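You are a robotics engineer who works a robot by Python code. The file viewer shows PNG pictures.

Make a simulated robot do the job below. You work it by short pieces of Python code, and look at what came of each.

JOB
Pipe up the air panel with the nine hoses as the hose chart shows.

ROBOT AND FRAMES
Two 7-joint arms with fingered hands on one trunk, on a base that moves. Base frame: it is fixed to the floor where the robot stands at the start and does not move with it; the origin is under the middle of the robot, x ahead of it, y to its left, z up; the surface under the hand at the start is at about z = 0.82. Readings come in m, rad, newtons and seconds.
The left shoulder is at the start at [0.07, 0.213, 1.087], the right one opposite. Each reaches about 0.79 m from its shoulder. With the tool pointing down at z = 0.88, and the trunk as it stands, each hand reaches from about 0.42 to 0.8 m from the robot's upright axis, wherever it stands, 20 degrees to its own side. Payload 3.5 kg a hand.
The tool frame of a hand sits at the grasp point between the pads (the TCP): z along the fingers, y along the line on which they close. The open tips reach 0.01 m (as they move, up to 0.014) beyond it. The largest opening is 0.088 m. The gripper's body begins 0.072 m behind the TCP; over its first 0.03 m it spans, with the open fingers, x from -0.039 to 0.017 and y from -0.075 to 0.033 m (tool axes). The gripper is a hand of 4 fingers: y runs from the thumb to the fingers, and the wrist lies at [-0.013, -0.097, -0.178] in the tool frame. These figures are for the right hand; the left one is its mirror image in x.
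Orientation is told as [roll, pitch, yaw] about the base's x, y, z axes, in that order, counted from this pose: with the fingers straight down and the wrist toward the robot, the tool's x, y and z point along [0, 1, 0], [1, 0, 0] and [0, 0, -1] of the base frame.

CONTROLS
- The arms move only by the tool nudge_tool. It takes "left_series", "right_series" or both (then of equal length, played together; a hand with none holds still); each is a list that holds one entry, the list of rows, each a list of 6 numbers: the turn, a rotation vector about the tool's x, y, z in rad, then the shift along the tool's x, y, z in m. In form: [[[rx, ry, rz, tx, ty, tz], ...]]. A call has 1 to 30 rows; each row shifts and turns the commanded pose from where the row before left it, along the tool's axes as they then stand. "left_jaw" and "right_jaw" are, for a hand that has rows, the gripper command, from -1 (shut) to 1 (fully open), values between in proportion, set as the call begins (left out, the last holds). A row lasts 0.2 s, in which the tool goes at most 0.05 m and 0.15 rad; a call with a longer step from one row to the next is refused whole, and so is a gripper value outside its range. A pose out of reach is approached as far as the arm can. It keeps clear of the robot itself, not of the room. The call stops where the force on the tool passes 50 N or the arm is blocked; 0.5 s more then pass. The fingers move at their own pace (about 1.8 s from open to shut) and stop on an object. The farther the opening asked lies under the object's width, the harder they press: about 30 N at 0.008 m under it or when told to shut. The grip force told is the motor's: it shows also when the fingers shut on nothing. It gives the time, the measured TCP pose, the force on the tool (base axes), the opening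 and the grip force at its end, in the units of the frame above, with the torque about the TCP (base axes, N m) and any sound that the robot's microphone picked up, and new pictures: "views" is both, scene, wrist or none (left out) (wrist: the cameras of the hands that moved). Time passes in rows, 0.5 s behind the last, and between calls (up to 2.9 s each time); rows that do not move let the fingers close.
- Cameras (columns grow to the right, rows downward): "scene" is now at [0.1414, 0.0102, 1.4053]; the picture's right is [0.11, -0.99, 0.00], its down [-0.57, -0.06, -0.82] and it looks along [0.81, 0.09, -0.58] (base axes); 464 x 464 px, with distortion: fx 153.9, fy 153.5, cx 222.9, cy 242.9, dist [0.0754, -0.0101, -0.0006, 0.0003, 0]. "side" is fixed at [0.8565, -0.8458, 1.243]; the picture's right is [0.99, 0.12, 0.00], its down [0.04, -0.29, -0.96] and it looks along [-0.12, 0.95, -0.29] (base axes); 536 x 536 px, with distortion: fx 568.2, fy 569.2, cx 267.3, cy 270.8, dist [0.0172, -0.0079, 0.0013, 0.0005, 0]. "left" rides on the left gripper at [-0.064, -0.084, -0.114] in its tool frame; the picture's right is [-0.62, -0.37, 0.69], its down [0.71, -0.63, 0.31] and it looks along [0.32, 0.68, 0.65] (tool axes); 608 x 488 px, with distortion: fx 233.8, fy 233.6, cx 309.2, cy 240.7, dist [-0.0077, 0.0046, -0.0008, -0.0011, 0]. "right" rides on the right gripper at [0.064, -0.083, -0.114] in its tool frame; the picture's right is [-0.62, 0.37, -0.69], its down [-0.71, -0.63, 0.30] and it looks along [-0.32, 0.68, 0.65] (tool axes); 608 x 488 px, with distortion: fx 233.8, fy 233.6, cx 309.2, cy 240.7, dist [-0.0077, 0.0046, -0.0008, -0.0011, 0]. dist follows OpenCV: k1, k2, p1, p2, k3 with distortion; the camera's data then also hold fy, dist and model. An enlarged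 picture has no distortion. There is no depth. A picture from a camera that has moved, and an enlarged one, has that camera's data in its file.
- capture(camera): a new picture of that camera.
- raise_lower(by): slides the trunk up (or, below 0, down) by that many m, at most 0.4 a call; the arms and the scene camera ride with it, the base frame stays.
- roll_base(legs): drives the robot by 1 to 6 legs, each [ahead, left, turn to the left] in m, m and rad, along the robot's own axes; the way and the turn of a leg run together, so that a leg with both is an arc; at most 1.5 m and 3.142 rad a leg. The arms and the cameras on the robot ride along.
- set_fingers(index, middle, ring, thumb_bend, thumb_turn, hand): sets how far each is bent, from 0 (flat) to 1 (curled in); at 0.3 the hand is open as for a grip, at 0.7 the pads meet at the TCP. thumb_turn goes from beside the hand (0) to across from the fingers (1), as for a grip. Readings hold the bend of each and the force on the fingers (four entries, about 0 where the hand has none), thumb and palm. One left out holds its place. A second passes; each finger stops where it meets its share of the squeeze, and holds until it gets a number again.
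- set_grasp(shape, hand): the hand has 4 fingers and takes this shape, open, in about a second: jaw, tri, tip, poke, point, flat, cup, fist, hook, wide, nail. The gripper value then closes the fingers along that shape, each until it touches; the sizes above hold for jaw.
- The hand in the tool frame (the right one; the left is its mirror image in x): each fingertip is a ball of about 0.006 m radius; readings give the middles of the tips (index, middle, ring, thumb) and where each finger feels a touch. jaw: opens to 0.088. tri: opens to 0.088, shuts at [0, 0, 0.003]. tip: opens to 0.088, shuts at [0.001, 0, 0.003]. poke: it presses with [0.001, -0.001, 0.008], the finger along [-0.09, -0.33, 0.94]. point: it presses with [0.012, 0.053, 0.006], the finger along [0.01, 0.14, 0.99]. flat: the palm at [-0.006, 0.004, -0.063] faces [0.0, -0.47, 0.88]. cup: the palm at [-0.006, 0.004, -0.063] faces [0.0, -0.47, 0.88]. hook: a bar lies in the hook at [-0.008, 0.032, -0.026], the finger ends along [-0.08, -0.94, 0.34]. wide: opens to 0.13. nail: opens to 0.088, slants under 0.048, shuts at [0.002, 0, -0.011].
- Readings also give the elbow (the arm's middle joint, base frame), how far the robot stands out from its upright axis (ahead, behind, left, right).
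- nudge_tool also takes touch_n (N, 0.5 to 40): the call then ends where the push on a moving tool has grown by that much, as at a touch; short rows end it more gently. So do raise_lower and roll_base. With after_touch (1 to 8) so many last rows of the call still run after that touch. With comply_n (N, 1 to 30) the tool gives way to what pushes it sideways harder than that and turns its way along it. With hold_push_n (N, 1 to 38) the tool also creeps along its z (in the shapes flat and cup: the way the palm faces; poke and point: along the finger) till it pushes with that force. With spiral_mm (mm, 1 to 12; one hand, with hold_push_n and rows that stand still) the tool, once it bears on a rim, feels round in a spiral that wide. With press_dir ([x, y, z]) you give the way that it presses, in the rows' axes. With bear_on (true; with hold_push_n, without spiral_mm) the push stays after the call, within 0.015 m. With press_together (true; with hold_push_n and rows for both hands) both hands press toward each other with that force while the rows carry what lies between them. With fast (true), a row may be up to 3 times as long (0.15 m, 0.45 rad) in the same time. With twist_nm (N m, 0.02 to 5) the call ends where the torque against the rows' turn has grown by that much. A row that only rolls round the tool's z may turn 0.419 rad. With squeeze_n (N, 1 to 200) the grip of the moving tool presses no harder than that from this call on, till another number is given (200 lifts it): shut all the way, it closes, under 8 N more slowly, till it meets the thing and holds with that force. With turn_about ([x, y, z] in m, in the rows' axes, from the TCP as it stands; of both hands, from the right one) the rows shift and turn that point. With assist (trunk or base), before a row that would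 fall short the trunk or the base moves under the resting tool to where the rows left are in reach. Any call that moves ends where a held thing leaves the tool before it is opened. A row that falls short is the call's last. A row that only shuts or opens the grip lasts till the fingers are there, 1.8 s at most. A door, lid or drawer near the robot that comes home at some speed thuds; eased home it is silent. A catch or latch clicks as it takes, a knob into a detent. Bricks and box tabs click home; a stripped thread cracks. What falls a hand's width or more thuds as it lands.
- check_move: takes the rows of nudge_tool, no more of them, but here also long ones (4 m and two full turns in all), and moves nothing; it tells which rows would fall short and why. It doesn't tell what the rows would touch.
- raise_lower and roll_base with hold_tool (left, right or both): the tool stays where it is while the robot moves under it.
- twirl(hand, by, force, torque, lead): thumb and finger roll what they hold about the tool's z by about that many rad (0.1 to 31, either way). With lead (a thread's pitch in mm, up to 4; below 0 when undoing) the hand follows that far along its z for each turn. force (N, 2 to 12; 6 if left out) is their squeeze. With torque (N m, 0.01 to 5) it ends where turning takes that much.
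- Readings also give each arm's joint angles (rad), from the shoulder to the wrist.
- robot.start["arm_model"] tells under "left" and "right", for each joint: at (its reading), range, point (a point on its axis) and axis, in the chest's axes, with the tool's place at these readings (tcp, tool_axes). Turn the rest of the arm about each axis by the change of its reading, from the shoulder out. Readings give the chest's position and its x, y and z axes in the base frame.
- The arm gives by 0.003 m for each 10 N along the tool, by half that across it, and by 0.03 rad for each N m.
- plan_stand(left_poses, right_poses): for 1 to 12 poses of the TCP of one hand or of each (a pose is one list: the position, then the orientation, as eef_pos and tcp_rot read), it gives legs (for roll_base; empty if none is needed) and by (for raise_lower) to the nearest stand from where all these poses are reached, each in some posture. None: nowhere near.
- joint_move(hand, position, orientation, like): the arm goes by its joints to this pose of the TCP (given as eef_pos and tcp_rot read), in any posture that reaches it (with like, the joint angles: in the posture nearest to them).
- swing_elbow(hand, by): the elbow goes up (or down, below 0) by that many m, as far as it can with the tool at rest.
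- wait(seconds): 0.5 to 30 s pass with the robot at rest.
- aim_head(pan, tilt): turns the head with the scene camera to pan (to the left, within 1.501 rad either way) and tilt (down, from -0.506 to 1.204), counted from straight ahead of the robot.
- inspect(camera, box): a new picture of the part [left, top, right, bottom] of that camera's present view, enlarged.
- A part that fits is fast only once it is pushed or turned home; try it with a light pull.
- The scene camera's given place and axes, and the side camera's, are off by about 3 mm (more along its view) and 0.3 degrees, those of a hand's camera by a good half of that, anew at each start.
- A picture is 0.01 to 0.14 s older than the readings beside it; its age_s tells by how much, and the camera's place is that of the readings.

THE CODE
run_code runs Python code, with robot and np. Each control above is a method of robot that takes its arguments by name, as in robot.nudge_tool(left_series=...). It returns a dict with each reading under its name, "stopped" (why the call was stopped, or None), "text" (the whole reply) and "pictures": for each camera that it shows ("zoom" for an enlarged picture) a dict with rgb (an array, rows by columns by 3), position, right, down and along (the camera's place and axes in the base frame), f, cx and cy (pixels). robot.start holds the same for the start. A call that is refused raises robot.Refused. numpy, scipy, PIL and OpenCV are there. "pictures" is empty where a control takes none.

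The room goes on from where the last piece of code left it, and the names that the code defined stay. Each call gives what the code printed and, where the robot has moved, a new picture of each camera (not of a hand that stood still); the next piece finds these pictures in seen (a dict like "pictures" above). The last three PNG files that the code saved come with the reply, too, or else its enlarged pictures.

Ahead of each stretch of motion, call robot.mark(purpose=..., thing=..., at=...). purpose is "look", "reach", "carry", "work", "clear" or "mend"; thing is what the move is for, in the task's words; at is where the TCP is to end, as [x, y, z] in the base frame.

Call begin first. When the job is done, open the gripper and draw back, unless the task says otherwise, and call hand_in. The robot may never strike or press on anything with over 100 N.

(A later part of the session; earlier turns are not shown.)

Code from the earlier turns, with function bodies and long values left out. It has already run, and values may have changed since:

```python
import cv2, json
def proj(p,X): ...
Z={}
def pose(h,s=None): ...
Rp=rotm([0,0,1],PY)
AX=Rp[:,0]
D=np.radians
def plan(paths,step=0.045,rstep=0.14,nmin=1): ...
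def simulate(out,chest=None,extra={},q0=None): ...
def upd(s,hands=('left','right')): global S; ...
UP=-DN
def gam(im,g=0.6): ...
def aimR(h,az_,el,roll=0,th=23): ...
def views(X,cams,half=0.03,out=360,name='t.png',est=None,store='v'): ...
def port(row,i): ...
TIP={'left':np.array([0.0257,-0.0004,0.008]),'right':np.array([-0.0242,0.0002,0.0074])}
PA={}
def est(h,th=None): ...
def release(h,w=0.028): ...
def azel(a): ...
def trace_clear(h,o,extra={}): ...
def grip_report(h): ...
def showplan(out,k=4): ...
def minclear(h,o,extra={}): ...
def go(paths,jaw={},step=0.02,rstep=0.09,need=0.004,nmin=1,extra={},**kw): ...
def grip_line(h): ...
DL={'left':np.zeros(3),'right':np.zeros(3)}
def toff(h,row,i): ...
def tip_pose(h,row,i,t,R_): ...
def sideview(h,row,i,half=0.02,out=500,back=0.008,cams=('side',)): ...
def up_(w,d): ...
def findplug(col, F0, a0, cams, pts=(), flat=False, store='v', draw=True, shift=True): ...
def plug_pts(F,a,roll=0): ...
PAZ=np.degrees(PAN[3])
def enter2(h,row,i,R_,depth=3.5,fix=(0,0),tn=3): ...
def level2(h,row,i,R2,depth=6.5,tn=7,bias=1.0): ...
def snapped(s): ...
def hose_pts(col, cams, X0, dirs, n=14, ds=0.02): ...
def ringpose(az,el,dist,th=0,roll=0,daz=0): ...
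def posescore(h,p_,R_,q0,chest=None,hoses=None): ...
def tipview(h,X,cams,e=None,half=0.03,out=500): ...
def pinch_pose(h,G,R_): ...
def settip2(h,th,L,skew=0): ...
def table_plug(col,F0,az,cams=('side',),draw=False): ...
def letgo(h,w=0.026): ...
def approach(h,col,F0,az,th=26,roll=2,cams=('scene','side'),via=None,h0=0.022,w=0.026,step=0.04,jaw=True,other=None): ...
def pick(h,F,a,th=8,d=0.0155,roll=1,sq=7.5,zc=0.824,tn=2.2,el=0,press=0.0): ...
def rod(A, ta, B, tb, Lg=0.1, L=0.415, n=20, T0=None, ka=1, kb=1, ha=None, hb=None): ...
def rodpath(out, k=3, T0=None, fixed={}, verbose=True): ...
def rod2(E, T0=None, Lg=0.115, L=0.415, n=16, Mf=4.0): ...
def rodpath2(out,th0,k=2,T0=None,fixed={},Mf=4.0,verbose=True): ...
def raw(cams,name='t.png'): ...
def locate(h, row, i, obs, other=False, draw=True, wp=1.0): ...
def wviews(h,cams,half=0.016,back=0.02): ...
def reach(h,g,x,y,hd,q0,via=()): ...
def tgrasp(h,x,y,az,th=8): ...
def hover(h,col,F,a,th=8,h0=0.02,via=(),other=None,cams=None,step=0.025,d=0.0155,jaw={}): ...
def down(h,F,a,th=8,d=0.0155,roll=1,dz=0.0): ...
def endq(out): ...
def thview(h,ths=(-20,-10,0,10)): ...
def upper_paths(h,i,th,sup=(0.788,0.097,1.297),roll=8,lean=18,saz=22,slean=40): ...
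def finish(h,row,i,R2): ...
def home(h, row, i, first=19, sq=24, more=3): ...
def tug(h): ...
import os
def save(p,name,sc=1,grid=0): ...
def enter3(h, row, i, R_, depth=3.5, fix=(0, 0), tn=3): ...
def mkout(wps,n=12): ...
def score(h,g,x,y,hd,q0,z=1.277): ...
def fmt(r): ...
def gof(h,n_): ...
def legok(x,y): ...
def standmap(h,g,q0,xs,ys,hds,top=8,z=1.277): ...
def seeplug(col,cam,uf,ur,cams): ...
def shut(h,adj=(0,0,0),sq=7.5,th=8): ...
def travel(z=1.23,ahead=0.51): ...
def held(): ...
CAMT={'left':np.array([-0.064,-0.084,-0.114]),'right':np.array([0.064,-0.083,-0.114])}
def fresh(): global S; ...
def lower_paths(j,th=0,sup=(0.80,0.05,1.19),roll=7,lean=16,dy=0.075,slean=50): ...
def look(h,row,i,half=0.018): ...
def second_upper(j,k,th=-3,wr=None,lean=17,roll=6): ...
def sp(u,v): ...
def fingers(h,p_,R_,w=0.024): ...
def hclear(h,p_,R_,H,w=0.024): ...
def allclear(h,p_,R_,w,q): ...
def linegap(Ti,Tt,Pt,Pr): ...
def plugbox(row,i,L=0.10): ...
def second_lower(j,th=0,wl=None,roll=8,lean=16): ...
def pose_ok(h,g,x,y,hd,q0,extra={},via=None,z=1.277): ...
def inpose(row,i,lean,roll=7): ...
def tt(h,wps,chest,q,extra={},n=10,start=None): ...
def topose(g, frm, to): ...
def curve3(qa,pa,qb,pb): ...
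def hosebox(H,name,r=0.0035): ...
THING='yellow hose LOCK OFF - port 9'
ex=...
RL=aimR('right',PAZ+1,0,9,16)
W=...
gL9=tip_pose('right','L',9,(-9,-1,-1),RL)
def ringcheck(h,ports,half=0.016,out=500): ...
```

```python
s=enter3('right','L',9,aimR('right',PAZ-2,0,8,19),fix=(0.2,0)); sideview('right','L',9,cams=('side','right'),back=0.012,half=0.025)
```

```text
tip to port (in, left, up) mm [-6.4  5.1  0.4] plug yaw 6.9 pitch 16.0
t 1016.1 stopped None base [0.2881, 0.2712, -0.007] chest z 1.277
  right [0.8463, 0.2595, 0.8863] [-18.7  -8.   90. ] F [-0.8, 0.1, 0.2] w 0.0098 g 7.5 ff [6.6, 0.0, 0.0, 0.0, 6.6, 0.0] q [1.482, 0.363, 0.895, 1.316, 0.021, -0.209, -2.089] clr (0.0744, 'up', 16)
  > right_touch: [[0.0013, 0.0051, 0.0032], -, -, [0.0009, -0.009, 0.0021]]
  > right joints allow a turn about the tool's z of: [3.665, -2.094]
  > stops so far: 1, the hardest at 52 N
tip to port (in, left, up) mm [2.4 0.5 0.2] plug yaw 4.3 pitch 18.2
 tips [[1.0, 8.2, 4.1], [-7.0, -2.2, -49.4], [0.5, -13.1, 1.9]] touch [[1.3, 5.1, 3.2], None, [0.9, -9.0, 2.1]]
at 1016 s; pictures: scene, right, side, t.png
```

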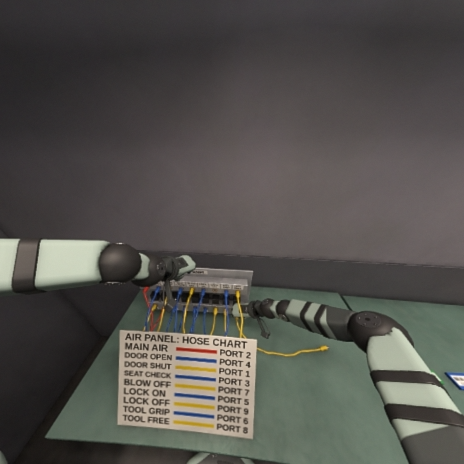

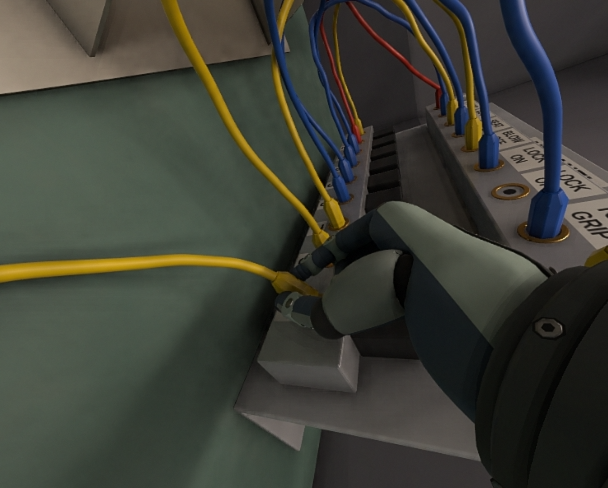

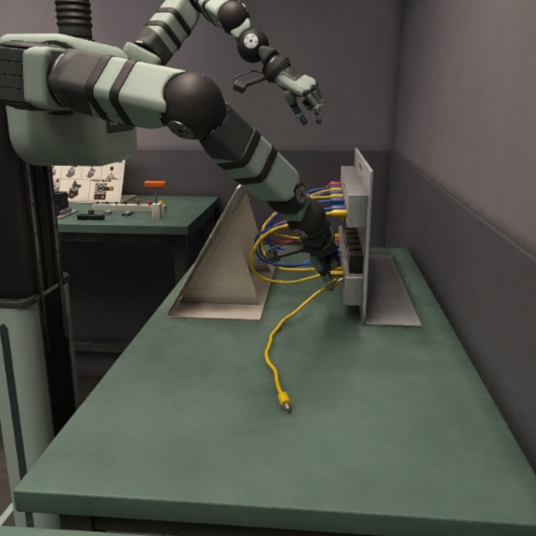

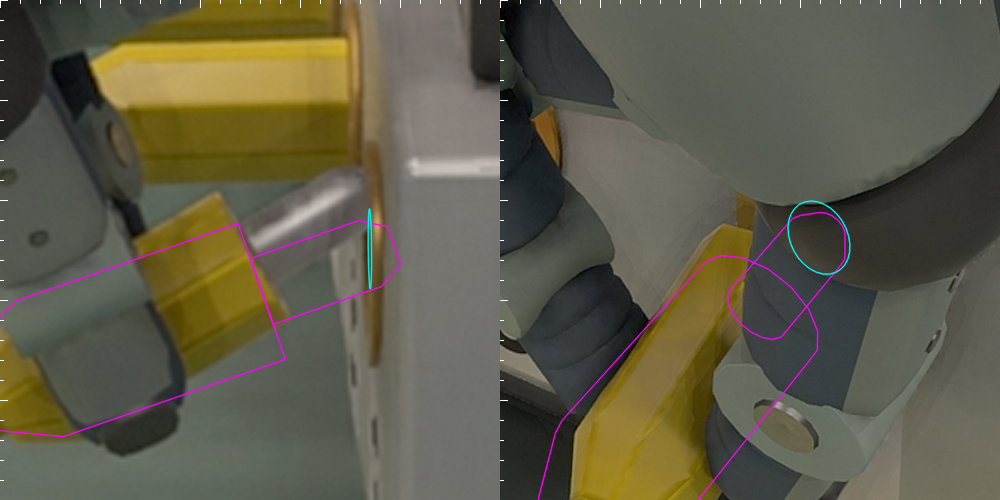

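```python
pr,Rr=pose('right'); R_=aimR('right',PAZ-2,0,8,14); w=(pr+Rp@np.array([-0.0052,0,-0.001]),R_)
robot.mark(purpose='mend',thing=THING,at=w[0].tolist())
go({'right':[w]},step=0.004,rstep=0.04,extra=ex); grip_report('right'); look('right','L',9)
```

```text
t 1017.2 stopped None base [0.2881, 0.2712, -0.007] chest z 1.277
  right [0.8402, 0.2593, 0.8846] [-14.2  -7.8  89.5] F [0.1, 0.1, 0.5] w 0.0101 g 7.4 ff [6.3, 0.1, 0.0, 0.0, 6.3, 0.1] q [1.485, 0.347, 0.901, 1.279, 0.058, -0.288, -2.035] clr (0.069, 'up', 16)
  > right_touch: [[0.0012, 0.0048, 0.0032], -, -, [0.001, -0.0092, 0.0024]]
  > right joints allow a turn about the tool's z of: [3.665, -1.396]
  > stops so far: 1, the hardest at 52 N
  off plan mm [-0.9 -0.  -0.7] deg 0.4
 tips [[1.0, 8.2, 4.1], [-7.0, -2.2, -49.4], [0.5, -13.1, 1.9]] touch [[1.2, 4.8, 3.2], None, [1.0, -9.2, 2.4]]
at 1017 s; pictures: scene, right, side, a.png, w.png
```

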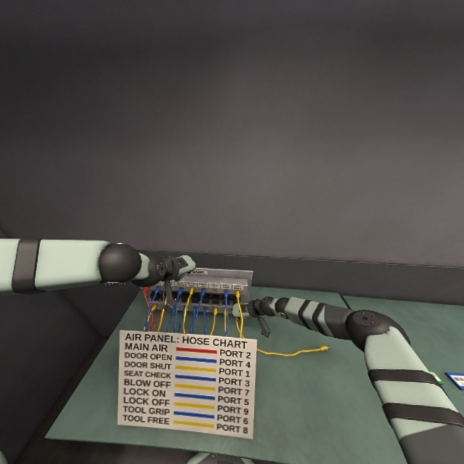

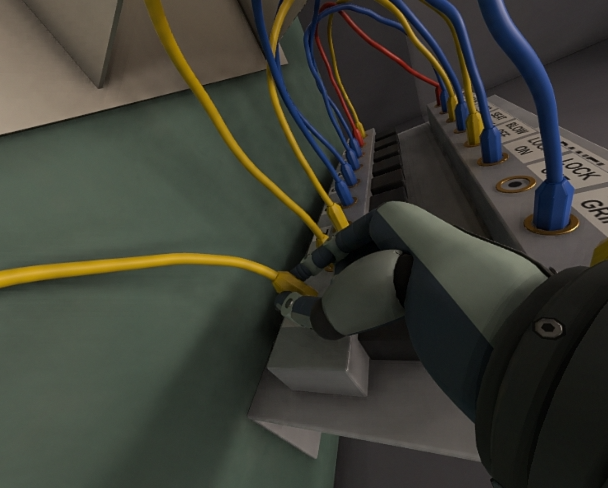

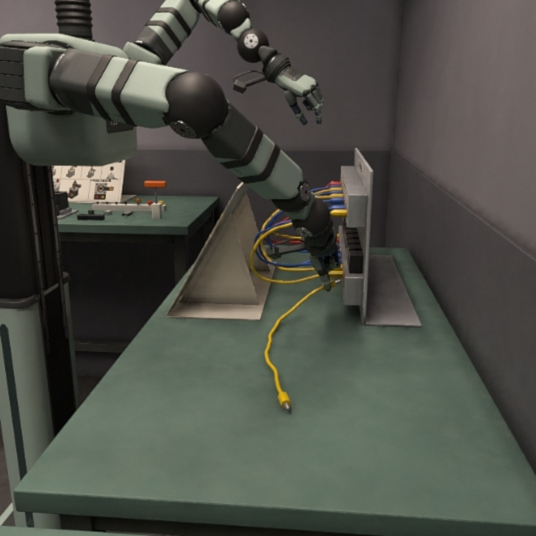

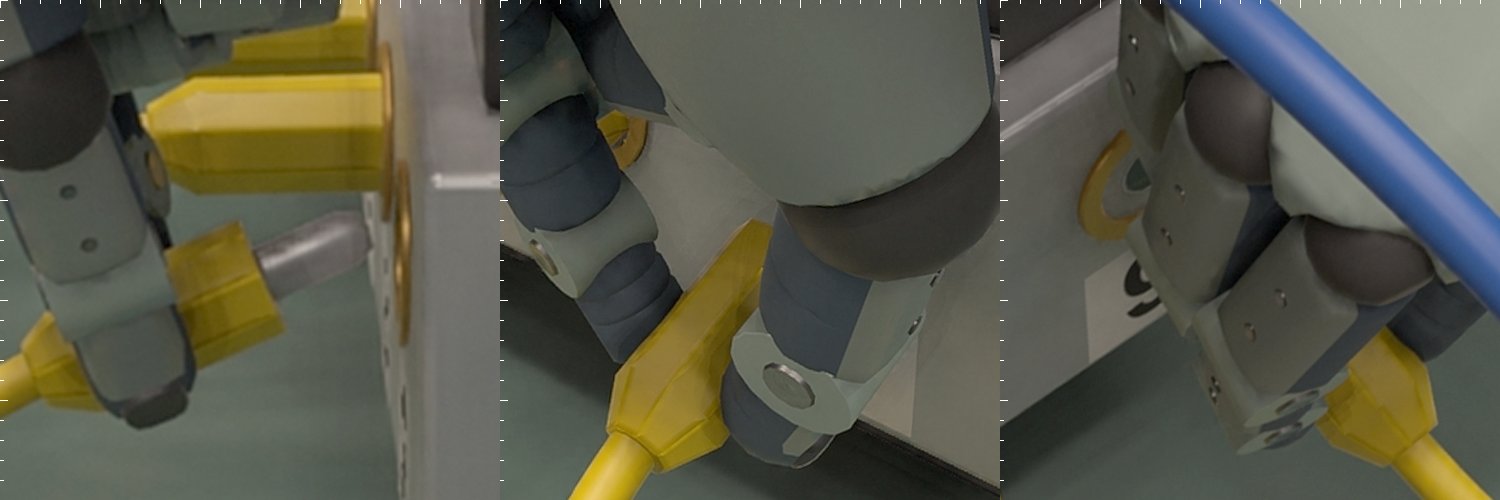

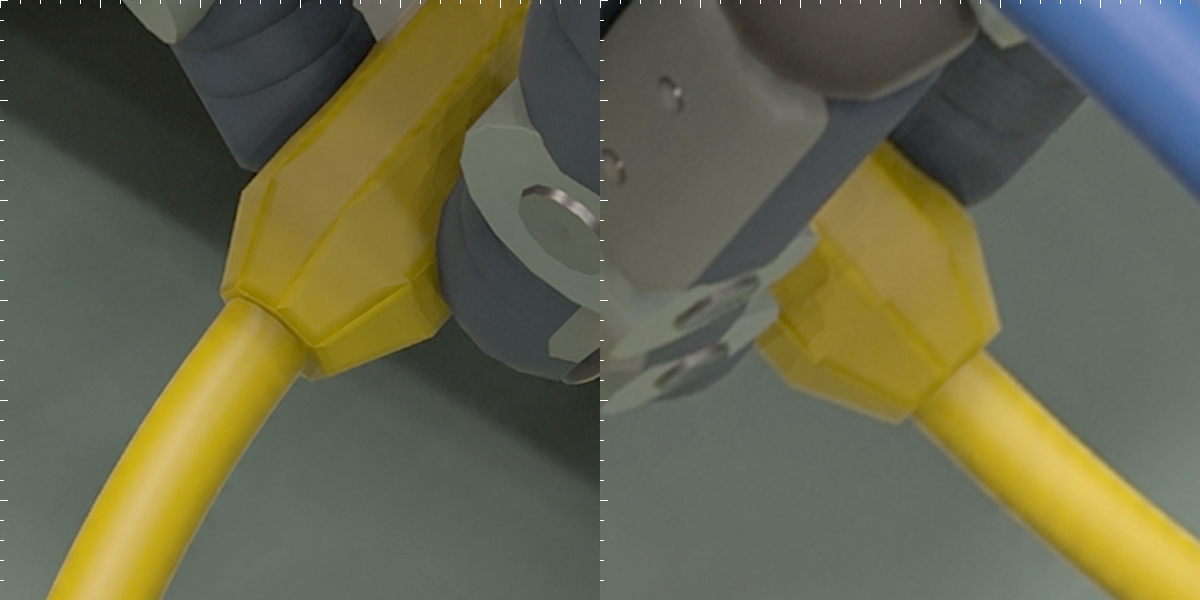

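```python
d=locate('right','L',9,[('side',(371,231),0.014),('side',(264,277),0),('side',(29,379),-0.0298),('side',((168,254),(240,221)),'dir'),('side',((195,370),(285,329)),'dir'),('w_right',(268,334),-0.0298),('right',((114,372),(250,221)),'dir'),('w_right',((345,207),(528,5)),'dir'),('w_left',(352,378),-0.0298),('w_left',((290,138),(368,208)),'dir'),('w_left',((220,218),(283,302)),'dir')],other=True)
F_,a_=est('right'); os.rename('t.png','a.png')
views(F_-a_*0.012,['right','side','left'],half=0.026,out=500,name=None,store='u')
Ff,af=findplug('y',F_,a_,['right','side','left'],store='u'); al=Rp.T@af
print('silhouette fit: yaw %.1f pitch %.1f'%(np.degrees(np.arctan2(al[1],al[0])),np.degrees(np.arcsin(al[2]))),'tip',(Rp.T@(Ff+DL['right']+af*0.014-port('L',9))*1000).round(1))
```

```text
rings right U7(-3.6,-1.0|0.80) U8(-3.2,-1.0|0.64)
 rings left U7(0.6,-0.8|0.82) U8(0.8,-0.2|0.65)
right F_tool [-19.1   0.1   0. ] tip_tool [-32.8   1.8  -2. ] theta -8.6  skew 7.0
  chi 5.9 hand offset [-1.7  0.3 -0.3] grip centre behind front 20.3 tip sd [0.3 0.9 0.4]
tip to port (in, left, up) mm [-3.7 -2.3  2.9] plug yaw 2.1 pitch 23.4
 plug F [0.8569 0.2577 0.8894] az,el (1.2, 25.4) cam shifts [-0.6 -0.1 -0.4  1. ] cost -42
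silhouette fit: yaw -0.6 pitch 25.4 tip [-5.7 -3.8  3.5]
at 1017 s; pictures: a.png, t.png
```

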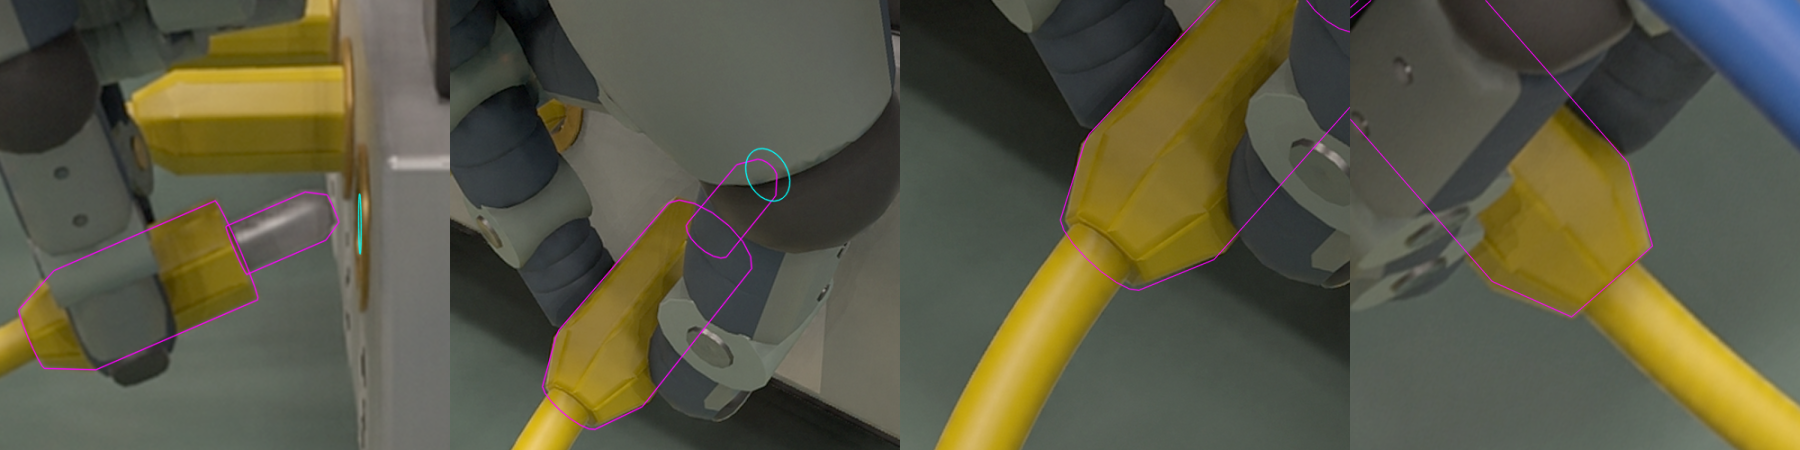

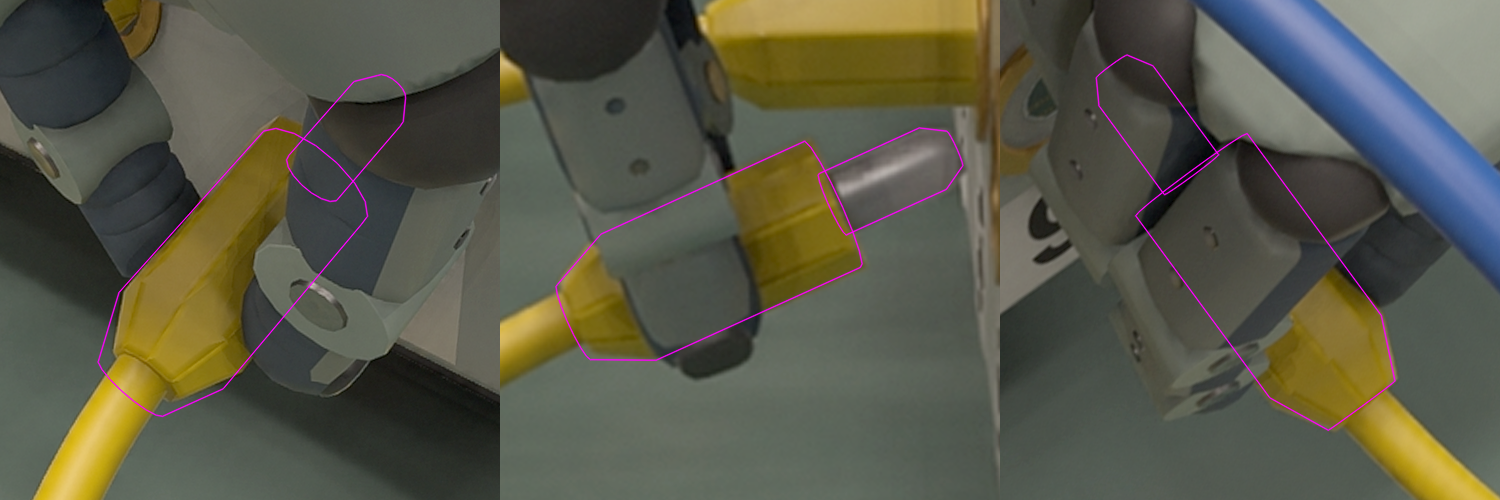

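```python
def camshift(h):
    q=robot.capture(camera=h)['pictures'][h]; p_,R_=pose(h); return (np.array(q['position'])-R_@CAMT[h]-p_)*1000
print(camshift('right').round(1),camshift('left').round(1),DL)
sv=DL['left'].copy(); DL['left']=np.zeros(3)
ringcheck('left',[('L',9),('L',8),('U',7)]); os.rename('t.png','a.png'); DL['left']=sv
sv=DL['right'].copy(); DL['right']=np.zeros(3)
ringcheck('right',[('L',8),('L',7),('U',7)]); DL['right']=sv
```

```text
[ 2.5 -0.4  1. ] [-0.5 -0.5  0.7] {'left': array([0.0015, 0.0006, 0.0002]), 'right': array([-0.0017,  0.0003, -0.0003])}
at 1017 s; pictures: a.png, t.png
```

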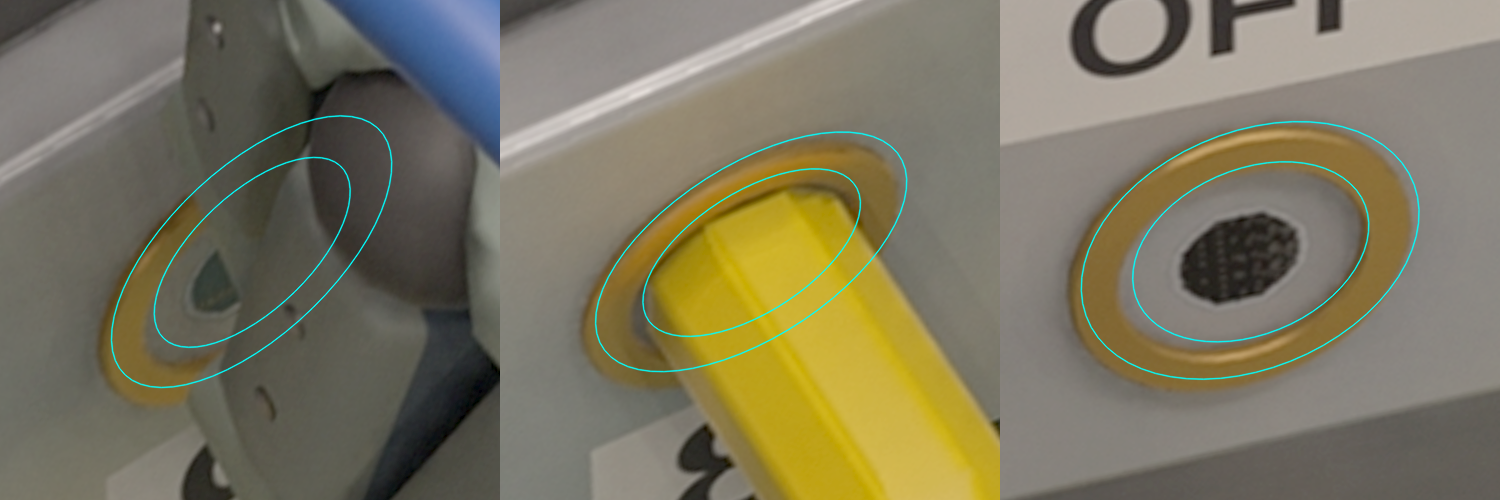

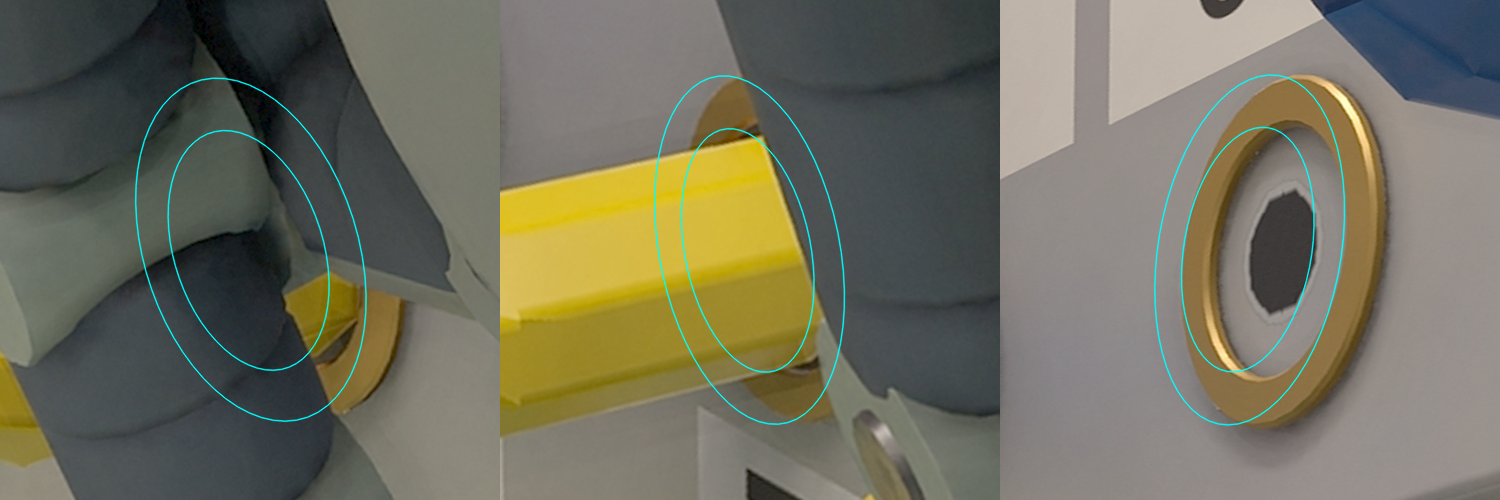

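```python
upd(robot.wait(seconds=0.5)); print(camshift('right').round(1),camshift('left').round(1))
q=robot.capture(camera='right')['pictures']['right']; print((np.array(q['position'])-np.array(Z['w_right']['src']['raw']['position']))*1000)
obs=[('side',(371,231),0.014),('side',(264,277),0),('side',(29,379),-0.0298),('side',((168,254),(240,221)),'dir'),('side',((195,370),(285,329)),'dir'),('w_right',(268,334),-0.0298),('right',((114,372),(250,221)),'dir'),('w_right',((345,207),(528,5)),'dir'),('w_left',(352,378),-0.0298),('w_left',((290,138),(368,208)),'dir'),('w_left',((220,218),(283,302)),'dir')]
d=locate('right','L',9,obs,other=True,wp=0.01,draw=False)
d=locate('right','L',9,obs,other=True)
```

```text
t 1017.7 stopped None base [0.2881, 0.2712, -0.007] chest z 1.277
  left [0.7913, 0.4508, 1.1988] [ 28.   -4.2 -39.5] F [-0.1, 0.0, 0.0] w 0.0275 g 0.0 ff [0.0, 0.0, 0.1, 0.0, 0.1, 0.1] q [2.695, 0.635, 0.709, 2.241, 0.75, 0.201, -0.951] clr (0.2299, 'chart', 16)
  right [0.8405, 0.2593, 0.8846] [-14.2  -7.8  89.6] F [0.6, -0.5, -0.3] w 0.0101 g 7.3 ff [6.3, 0.1, 0.1, 0.0, 6.3, 0.0] q [1.485, 0.346, 0.901, 1.279, 0.058, -0.286, -2.035] clr (0.0687, 'up', 16)
  > left_mean force: [0.45, 0.2, 0.2]
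  > right_mean force: [-0.04, -0.07, -0.38]
  > right_touch: [[0.0011, 0.0054, 0.0035], -, -, [0.0003, -0.009, 0.0014]]
  > stops so far: 1, the hardest at 52 N
[ 2.2 -0.2  1. ] [-0.5 -0.5  0.7]
[0.2 0.  0. ]
 rings right U7(-3.4,-1.0|0.80) U8(-3.2,-1.0|0.64)
 rings left U7(0.6,-0.8|0.82) U8(0.6,-0.2|0.65)
right F_tool [-18.8   0.1   0. ] tip_tool [-32.5   1.8  -2. ] theta -8.7  skew 6.9
  chi 5.9 hand offset [-1.7  0.3 -0.3] grip centre behind front 19.8 tip sd [0.3 1.  0.4]
tip to port (in, left, up) mm [-3.7 -2.2  2.9] plug yaw 2.1 pitch 23.4
right F_tool [-18.8   0.2   0. ] tip_tool [-32.5   1.9  -2.1] theta -8.6  skew 6.9
  chi 5.9 hand offset [-1.7  0.3 -0.3] grip centre behind front 19.8 tip sd [0.3 0.9 0.4]
tip to port (in, left, up) mm [-3.7 -2.2  2.9] plug yaw 2.1 pitch 23.4
at 1018 s; pictures: scene, side, t.png
```

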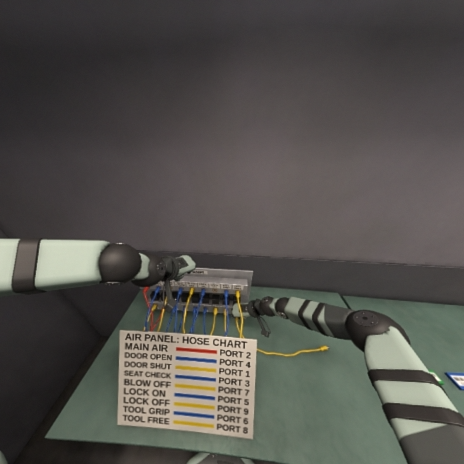

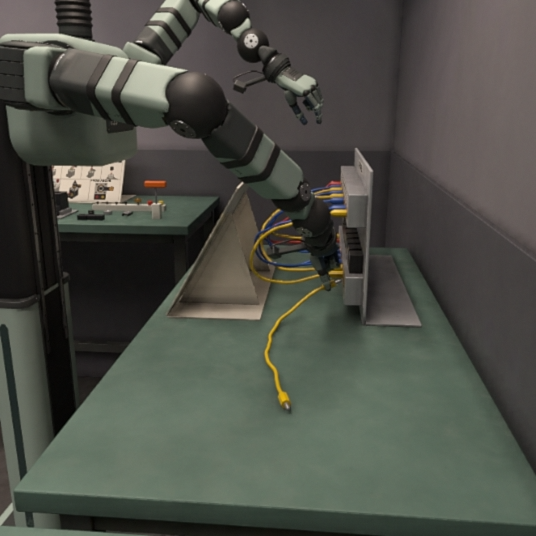

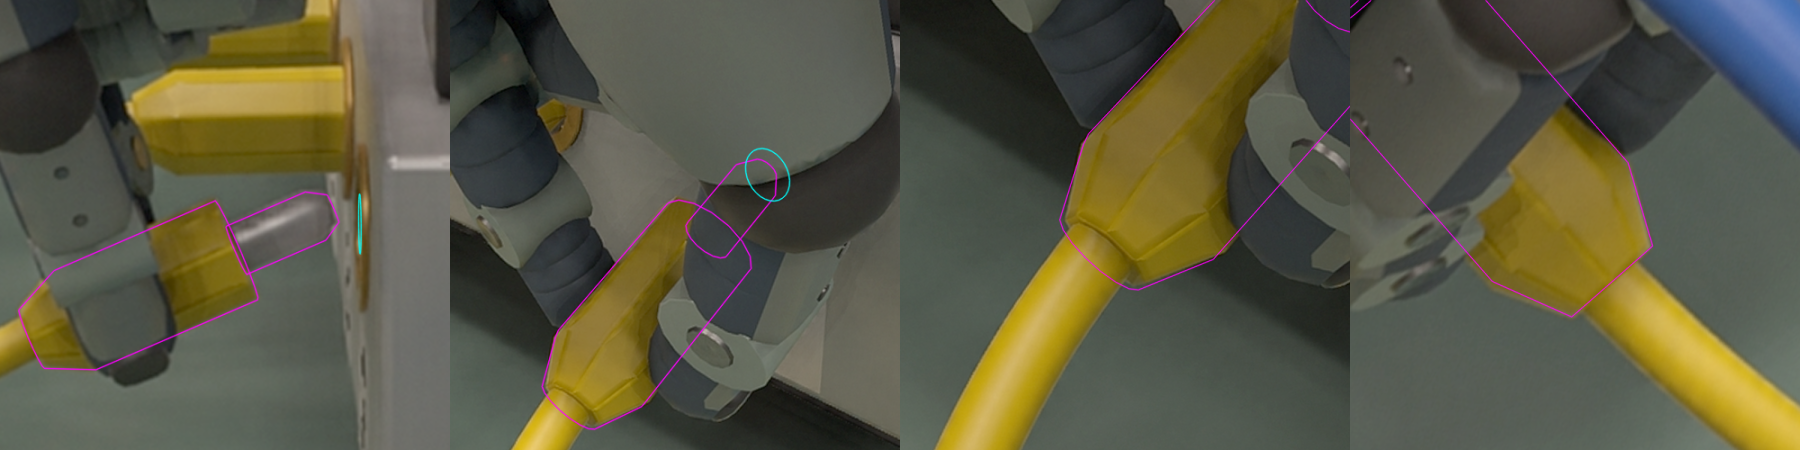

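```python
s=enter3('right','L',9,aimR('right',PAZ-2,0,8,14),fix=(0.1,-0.3),tn=2.5); sideview('right','L',9,cams=('side','right'),back=0.012,half=0.025)
```

```text
tip to port (in, left, up) mm [-3.7 -2.2  2.9] plug yaw 2.1 pitch 23.4
t 1019.3 stopped None base [0.2881, 0.2712, -0.007] chest z 1.277
  right [0.8488, 0.2616, 0.8815] [-14.   -7.8  89.6] F [0.3, 0.2, -0.4] w 0.0097 g 7.6 ff [5.5, 0.1, 0.1, 0.0, 5.2, 0.0] q [1.468, 0.319, 0.901, 1.22, 0.052, -0.316, -2.03] clr (0.0622, 'up', 16)
  > right_touch: [[0.0007, 0.0035, 0.0027], -, -, [0.0, -0.0096, 0.0021]]
  > right joints allow a turn about the tool's z of: [3.491, -1.047]
  > stops so far: 1, the hardest at 52 N
tip to port (in, left, up) mm [3.9 0.  0.1] plug yaw 2.1 pitch 23.3
 tips [[0.7, 6.6, 2.7], [-7.0, -2.2, -49.4], [1.7, -12.0, 0.7]] touch [[0.7, 3.5, 2.7], None, [0.0, -9.6, 2.1]]
at 1020 s; pictures: scene, right, side, t.png
```

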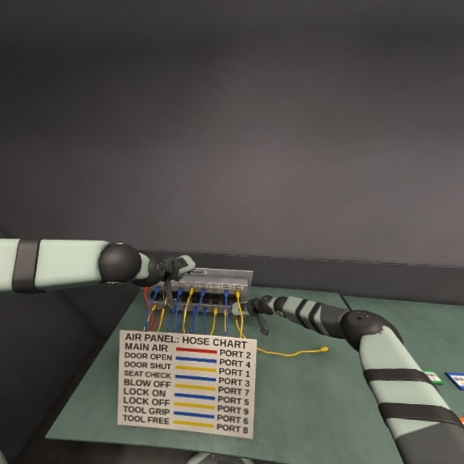

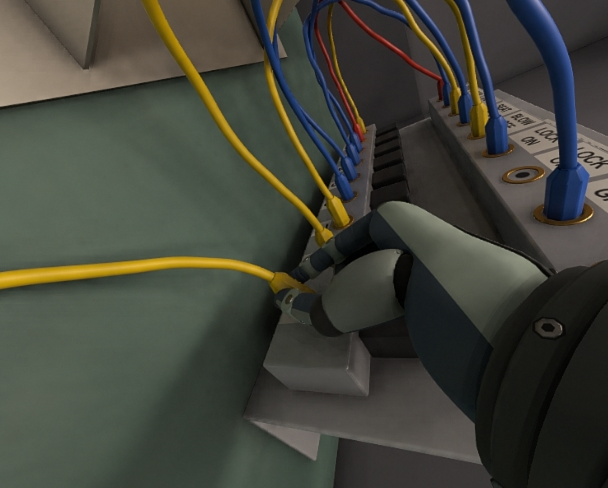

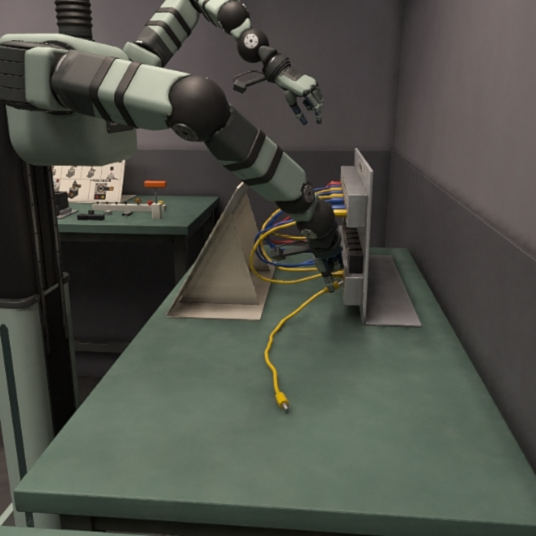

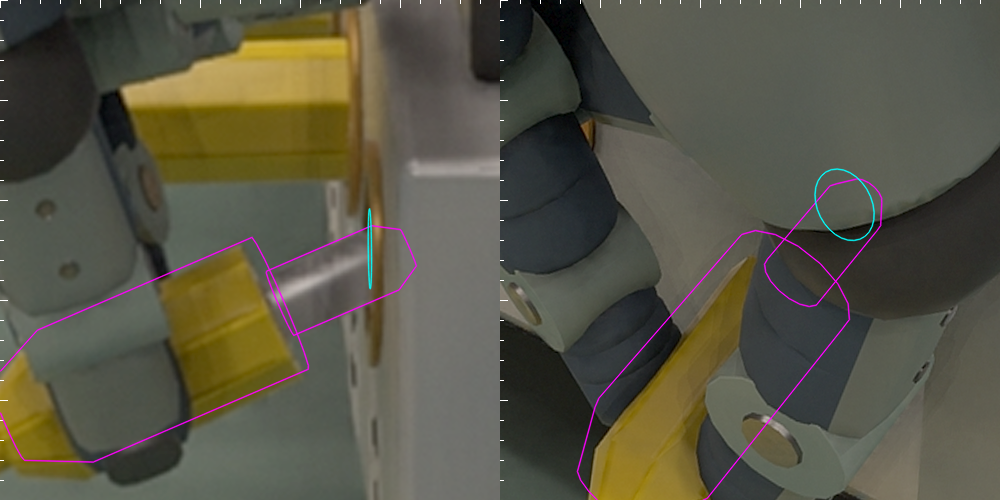

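```python
p_,R_=pose('right'); a_=Rp@np.array([np.cos(D(27))*np.cos(D(1)),np.cos(D(27))*np.sin(D(1)),np.sin(D(27))]); tipw=port('L',9)+Rp@np.array([0.0027,0,0.0002]); gl=grip_line('right')[0]
DL['right']=tipw-a_*0.032-(p_+R_@gl); PA['right']=R_.T@a_; TIP['right']=gl+PA['right']*0.032; print(DL['right']*1000); toff('right','L',9)
robot.mark(purpose='work',thing=THING,at=(port('L',9)-AX*0.0145).tolist())
s=level2('right','L',9,aimR('right',PAZ+2,0,7,28)); toff('right','L',9); grip_report('right'); sideview('right','L',9,cams=('side',),back=0.012,half=0.025)
```

```text
[-0.8251  1.8432 -1.7103]
tip to port (in, left, up) mm [ 2.7 -0.   0.2] plug yaw 1.0 pitch 27.0
t 1022.3 stopped None base [0.2881, 0.2712, -0.008] chest z 1.279
  right [0.8485, 0.2618, 0.8958] [-27.7  -7.5  93.6] F [-0.1, -0.3, -2.0] w 0.0048 g 7.8 ff [5.6, 0.0, 0.1, 0.0, 6.8, 0.1] q [1.494, 0.393, 0.873, 1.41, -0.059, -0.087, -2.227] clr (0.0845, 'up', 16)
  > right_touch: [[0.0019, 0.0046, 0.0033], -, -, [0.0025, -0.009, 0.0024]]
  > right joints allow a turn about the tool's z of: [3.665, -1.745]
  > stops so far: 1, the hardest at 52 N
tip to port (in, left, up) mm [ 6.6 -0.3 -0. ] plug yaw 0.0 pitch -0.0
 tips [[2.2, 3.6, 2.6], [-7.0, -2.2, -49.4], [2.7, -11.3, 2.2]] touch [[1.9, 4.6, 3.3], None, [2.5, -9.0, 2.4]]
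at 1022 s; pictures: scene, right, side, t.png
```

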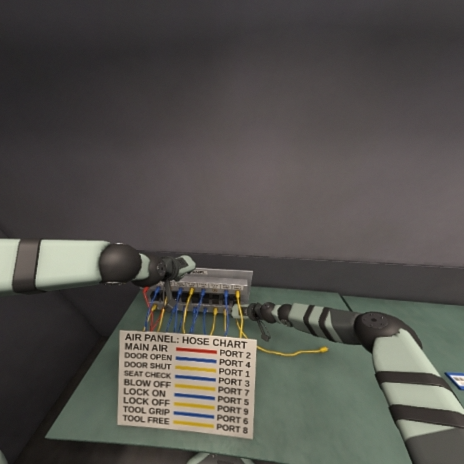

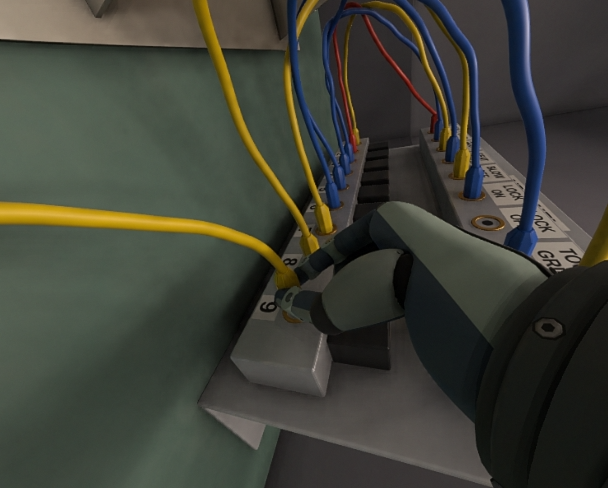

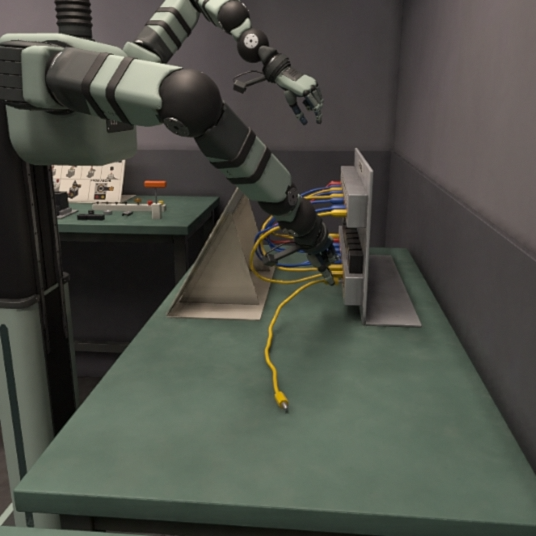

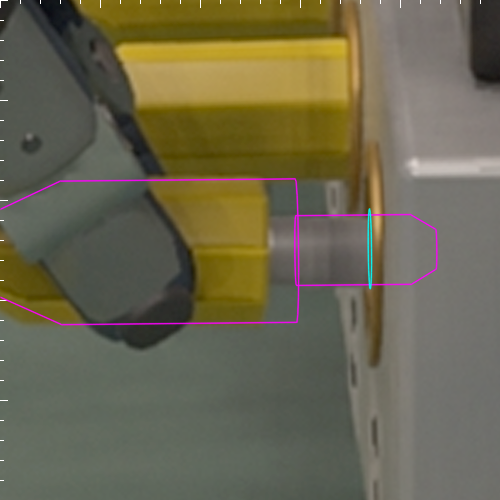

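```python
ok=home('right','L',9,first=21); sideview('right','L',9,cams=('side',),back=0.012,half=0.025)
```

```text
t 1025.5 stopped None base [0.288, 0.2712, -0.007] chest z 1.2776
  right [0.8624, 0.2631, 0.8947] [-27.3  -7.5  94.1] F [-11.9, 0.0, -0.1] w 0.0024 g 24.0 ff [23.2, 0.2, 0.0, 0.0, 23.3, 0.0] q [1.48, 0.358, 0.874, 1.309, -0.061, -0.166, -2.211] clr (0.0732, 'up', 16)
  > right_touch: [[0.0019, 0.0054, 0.0032], -, -, [0.0026, -0.0091, 0.0017]]
  > right joints allow a turn about the tool's z of: [3.491, -1.745]
  > heard: snap
  > stops so far: 1, the hardest at 52 N
 tips [[2.2, 3.6, 2.6], [-7.0, -2.2, -49.4], [2.6, -8.7, 2.1]] touch [[1.9, 5.4, 3.2], None, [2.6, -9.1, 1.7]]
SNAP
at 1025 s; pictures: scene, right, side, t.png
```

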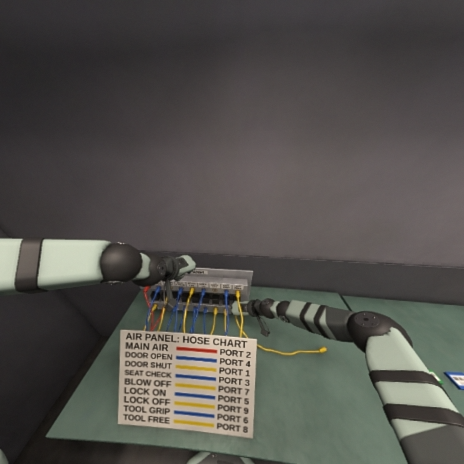

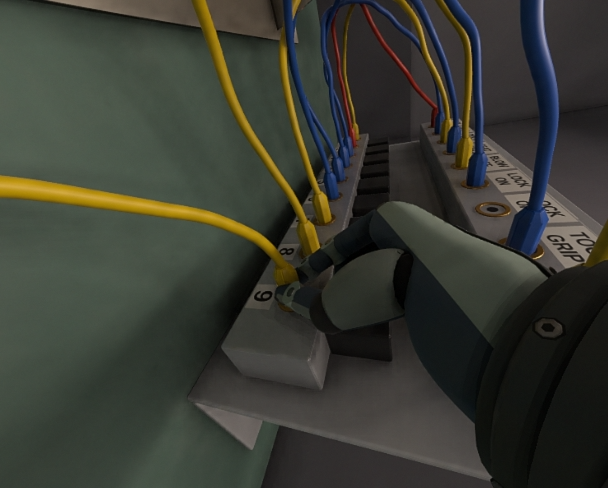

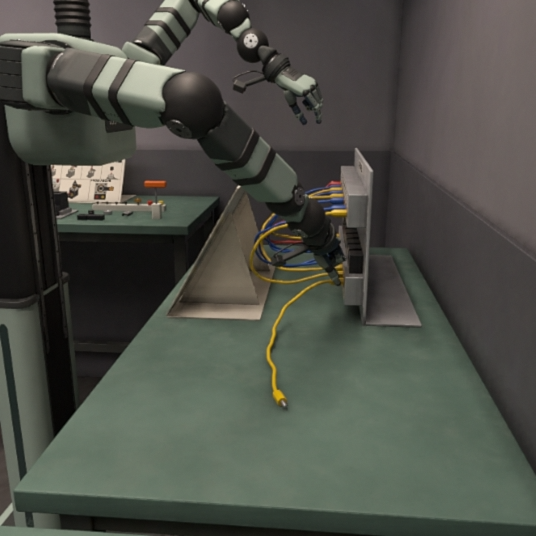

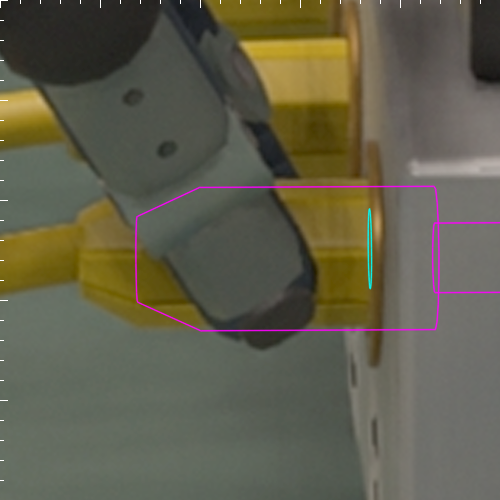

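```python
tug('right')
robot.mark(purpose='clear',thing=THING,at=[0.82,0.15,0.94]); release('right',0.028)
seen['side']=robot.capture(camera='side')['pictures']['side']
r=seeplug('y','side',(282,402),(277,392),['side','scene']); print(r)
```

```text
t 1026.9 stopped None base [0.2882, 0.2712, -0.007] chest z 1.2781
  right [0.8588, 0.2619, 0.8944] [-28.   -7.5  93.6] F [4.4, 1.6, -4.5] w 0.0024 g 15.0 ff [13.9, 0.0, 0.0, 0.0, 12.5, 0.0] q [1.491, 0.377, 0.866, 1.368, -0.072, -0.11, -2.218] clr (0.0785, 'up', 16)
  > right_touch: [[0.0005, 0.0049, 0.0023], -, -, [0.0007, -0.0092, 0.0012]]
  > right joints allow a turn about the tool's z of: [3.665, -1.745]
  > stops so far: 1, the hardest at 52 N
pull N 4.4
t 1029.3 stopped None base [0.2881, 0.2712, -0.007] chest z 1.2784
  right [0.8592, 0.2622, 0.8944] [-28.   -7.4  93.3] F [-0.1, 0.3, 0.7] w 0.0268 g 0.0 ff [0.1, 0.0, 0.0, 0.0, 0.1, 0.0] q [1.489, 0.372, 0.866, 1.358, -0.072, -0.112, -2.215] clr (0.078, 'up', 16)
  > left_mean force: [-0.14, 0.09, -0.19]
  > right_mean force: [0.42, 0.17, -0.42]
  > right joints allow a turn about the tool's z of: [3.491, -1.745]
  > stops so far: 1, the hardest at 52 N
[ 0.788 -0.119  0.827] -69.8 0.03
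 plug F [ 0.7878 -0.1194  0.827 ] az,el (-65.0, 0.0) cam shifts [ 0.6 -0.9] cost -155
(array([ 0.7878, -0.1194,  0.827 ]), array([ 0.423 , -0.9061,  0.    ]))
at 1029 s; pictures: scene, right, side, t.png
```

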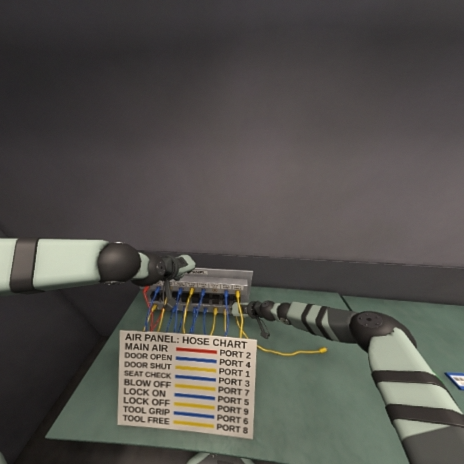

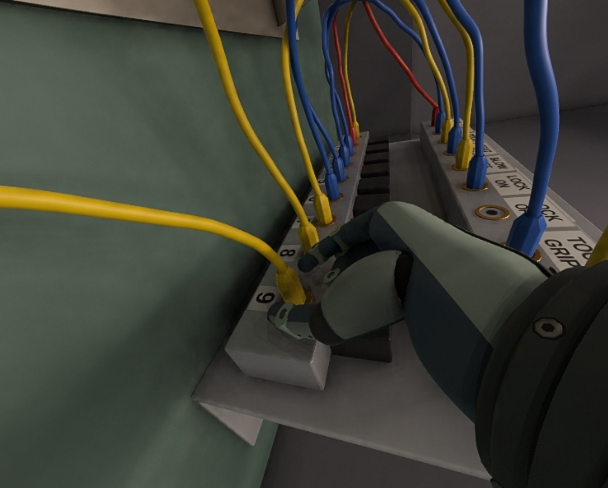

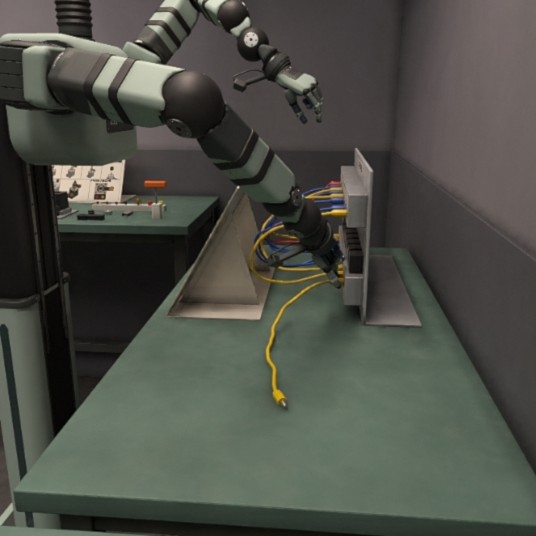

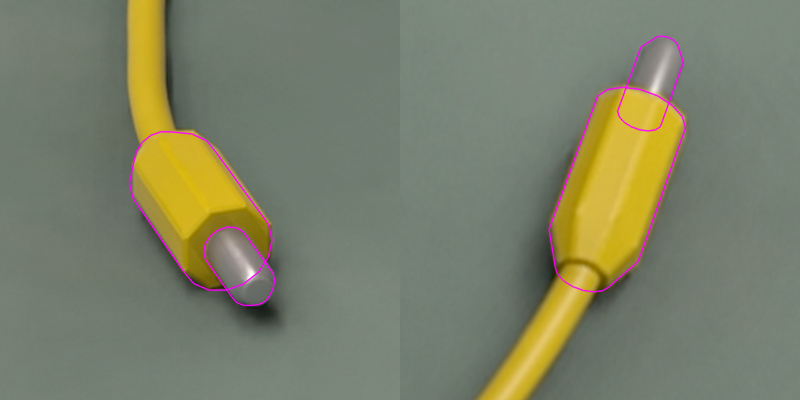

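```python
F,a=r; pr,Rr=pose('right'); ex['l9']=plugbox('L',9,0.04)
g=tgrasp('right',F[0],F[1],azel(a)[0])
via=[(pr+[-0.012,-0.003,0.019],Rr),(np.array([0.833,0.225,0.922]),aimR('right',0,0,9,22)),(np.array([0.82,0.12,0.935]),aimR('right',-12,0,7,16)),(np.array([0.797,-0.02,0.925]),aimR('right',-42,0,3,11))]
rows,out=plan({'right':via+[up_(g,0.06),up_(g,0.02)]},step=0.024,rstep=0.12); simulate(out); trace_clear('right',out['right'],ex)
c,e=minclear('right',out['right'],ex); assert c>0.004 and e<0.002
F2,a2=hover('right','y',F,a,via=via,step=0.024); print(((F2-F)*1000).round(1))
```

```text
sim right n 26 err 0.0001 clear (0.0083, 'sol', 25) limit margin 0.74 q [ 1.56  1.11  0.7   1.59  0.02  0.15 -1.64]
 arm-arm 0.256
right 8so25 12so25 13g021 14g021 16g023 23g224 36g224 53g224 70up23 87up29 101pl29 114pl29 129pl29 135ta28 133ta28 131ta28 129ta28 127ta28 124ta28 121ta28 116ta28 110ta28 102ta28 93ta28 77ta28 60ta28 51ta28
t 1035.5 stopped None base [0.2881, 0.2712, -0.007] chest z 1.2788
  right [0.7802, -0.1056, 0.8531] [-8.  -1.  25.5] F [-0.5, 0.0, 0.1] w 0.0265 g 0.0 ff [0.0, 0.1, 0.1, 0.0, 0.1, 0.0] q [1.593, 1.114, 0.665, 1.604, 0.019, 0.141, -1.642] clr (0.171, 'table', 16)
  > right joints allow a turn about the tool's z of: [2.618, -3.491]
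  > stops so far: 1, the hardest at 52 N
  off plan mm [-0.9 -0.6  2.1] deg 0.5
 plug F [ 0.7871 -0.1216  0.8273] az,el (-65.5, -1.0) cam shifts [ 0.9 -0.9] cost -153
[-0.7 -2.2  0.3]
at 1036 s; pictures: scene, right, side, t.png
```

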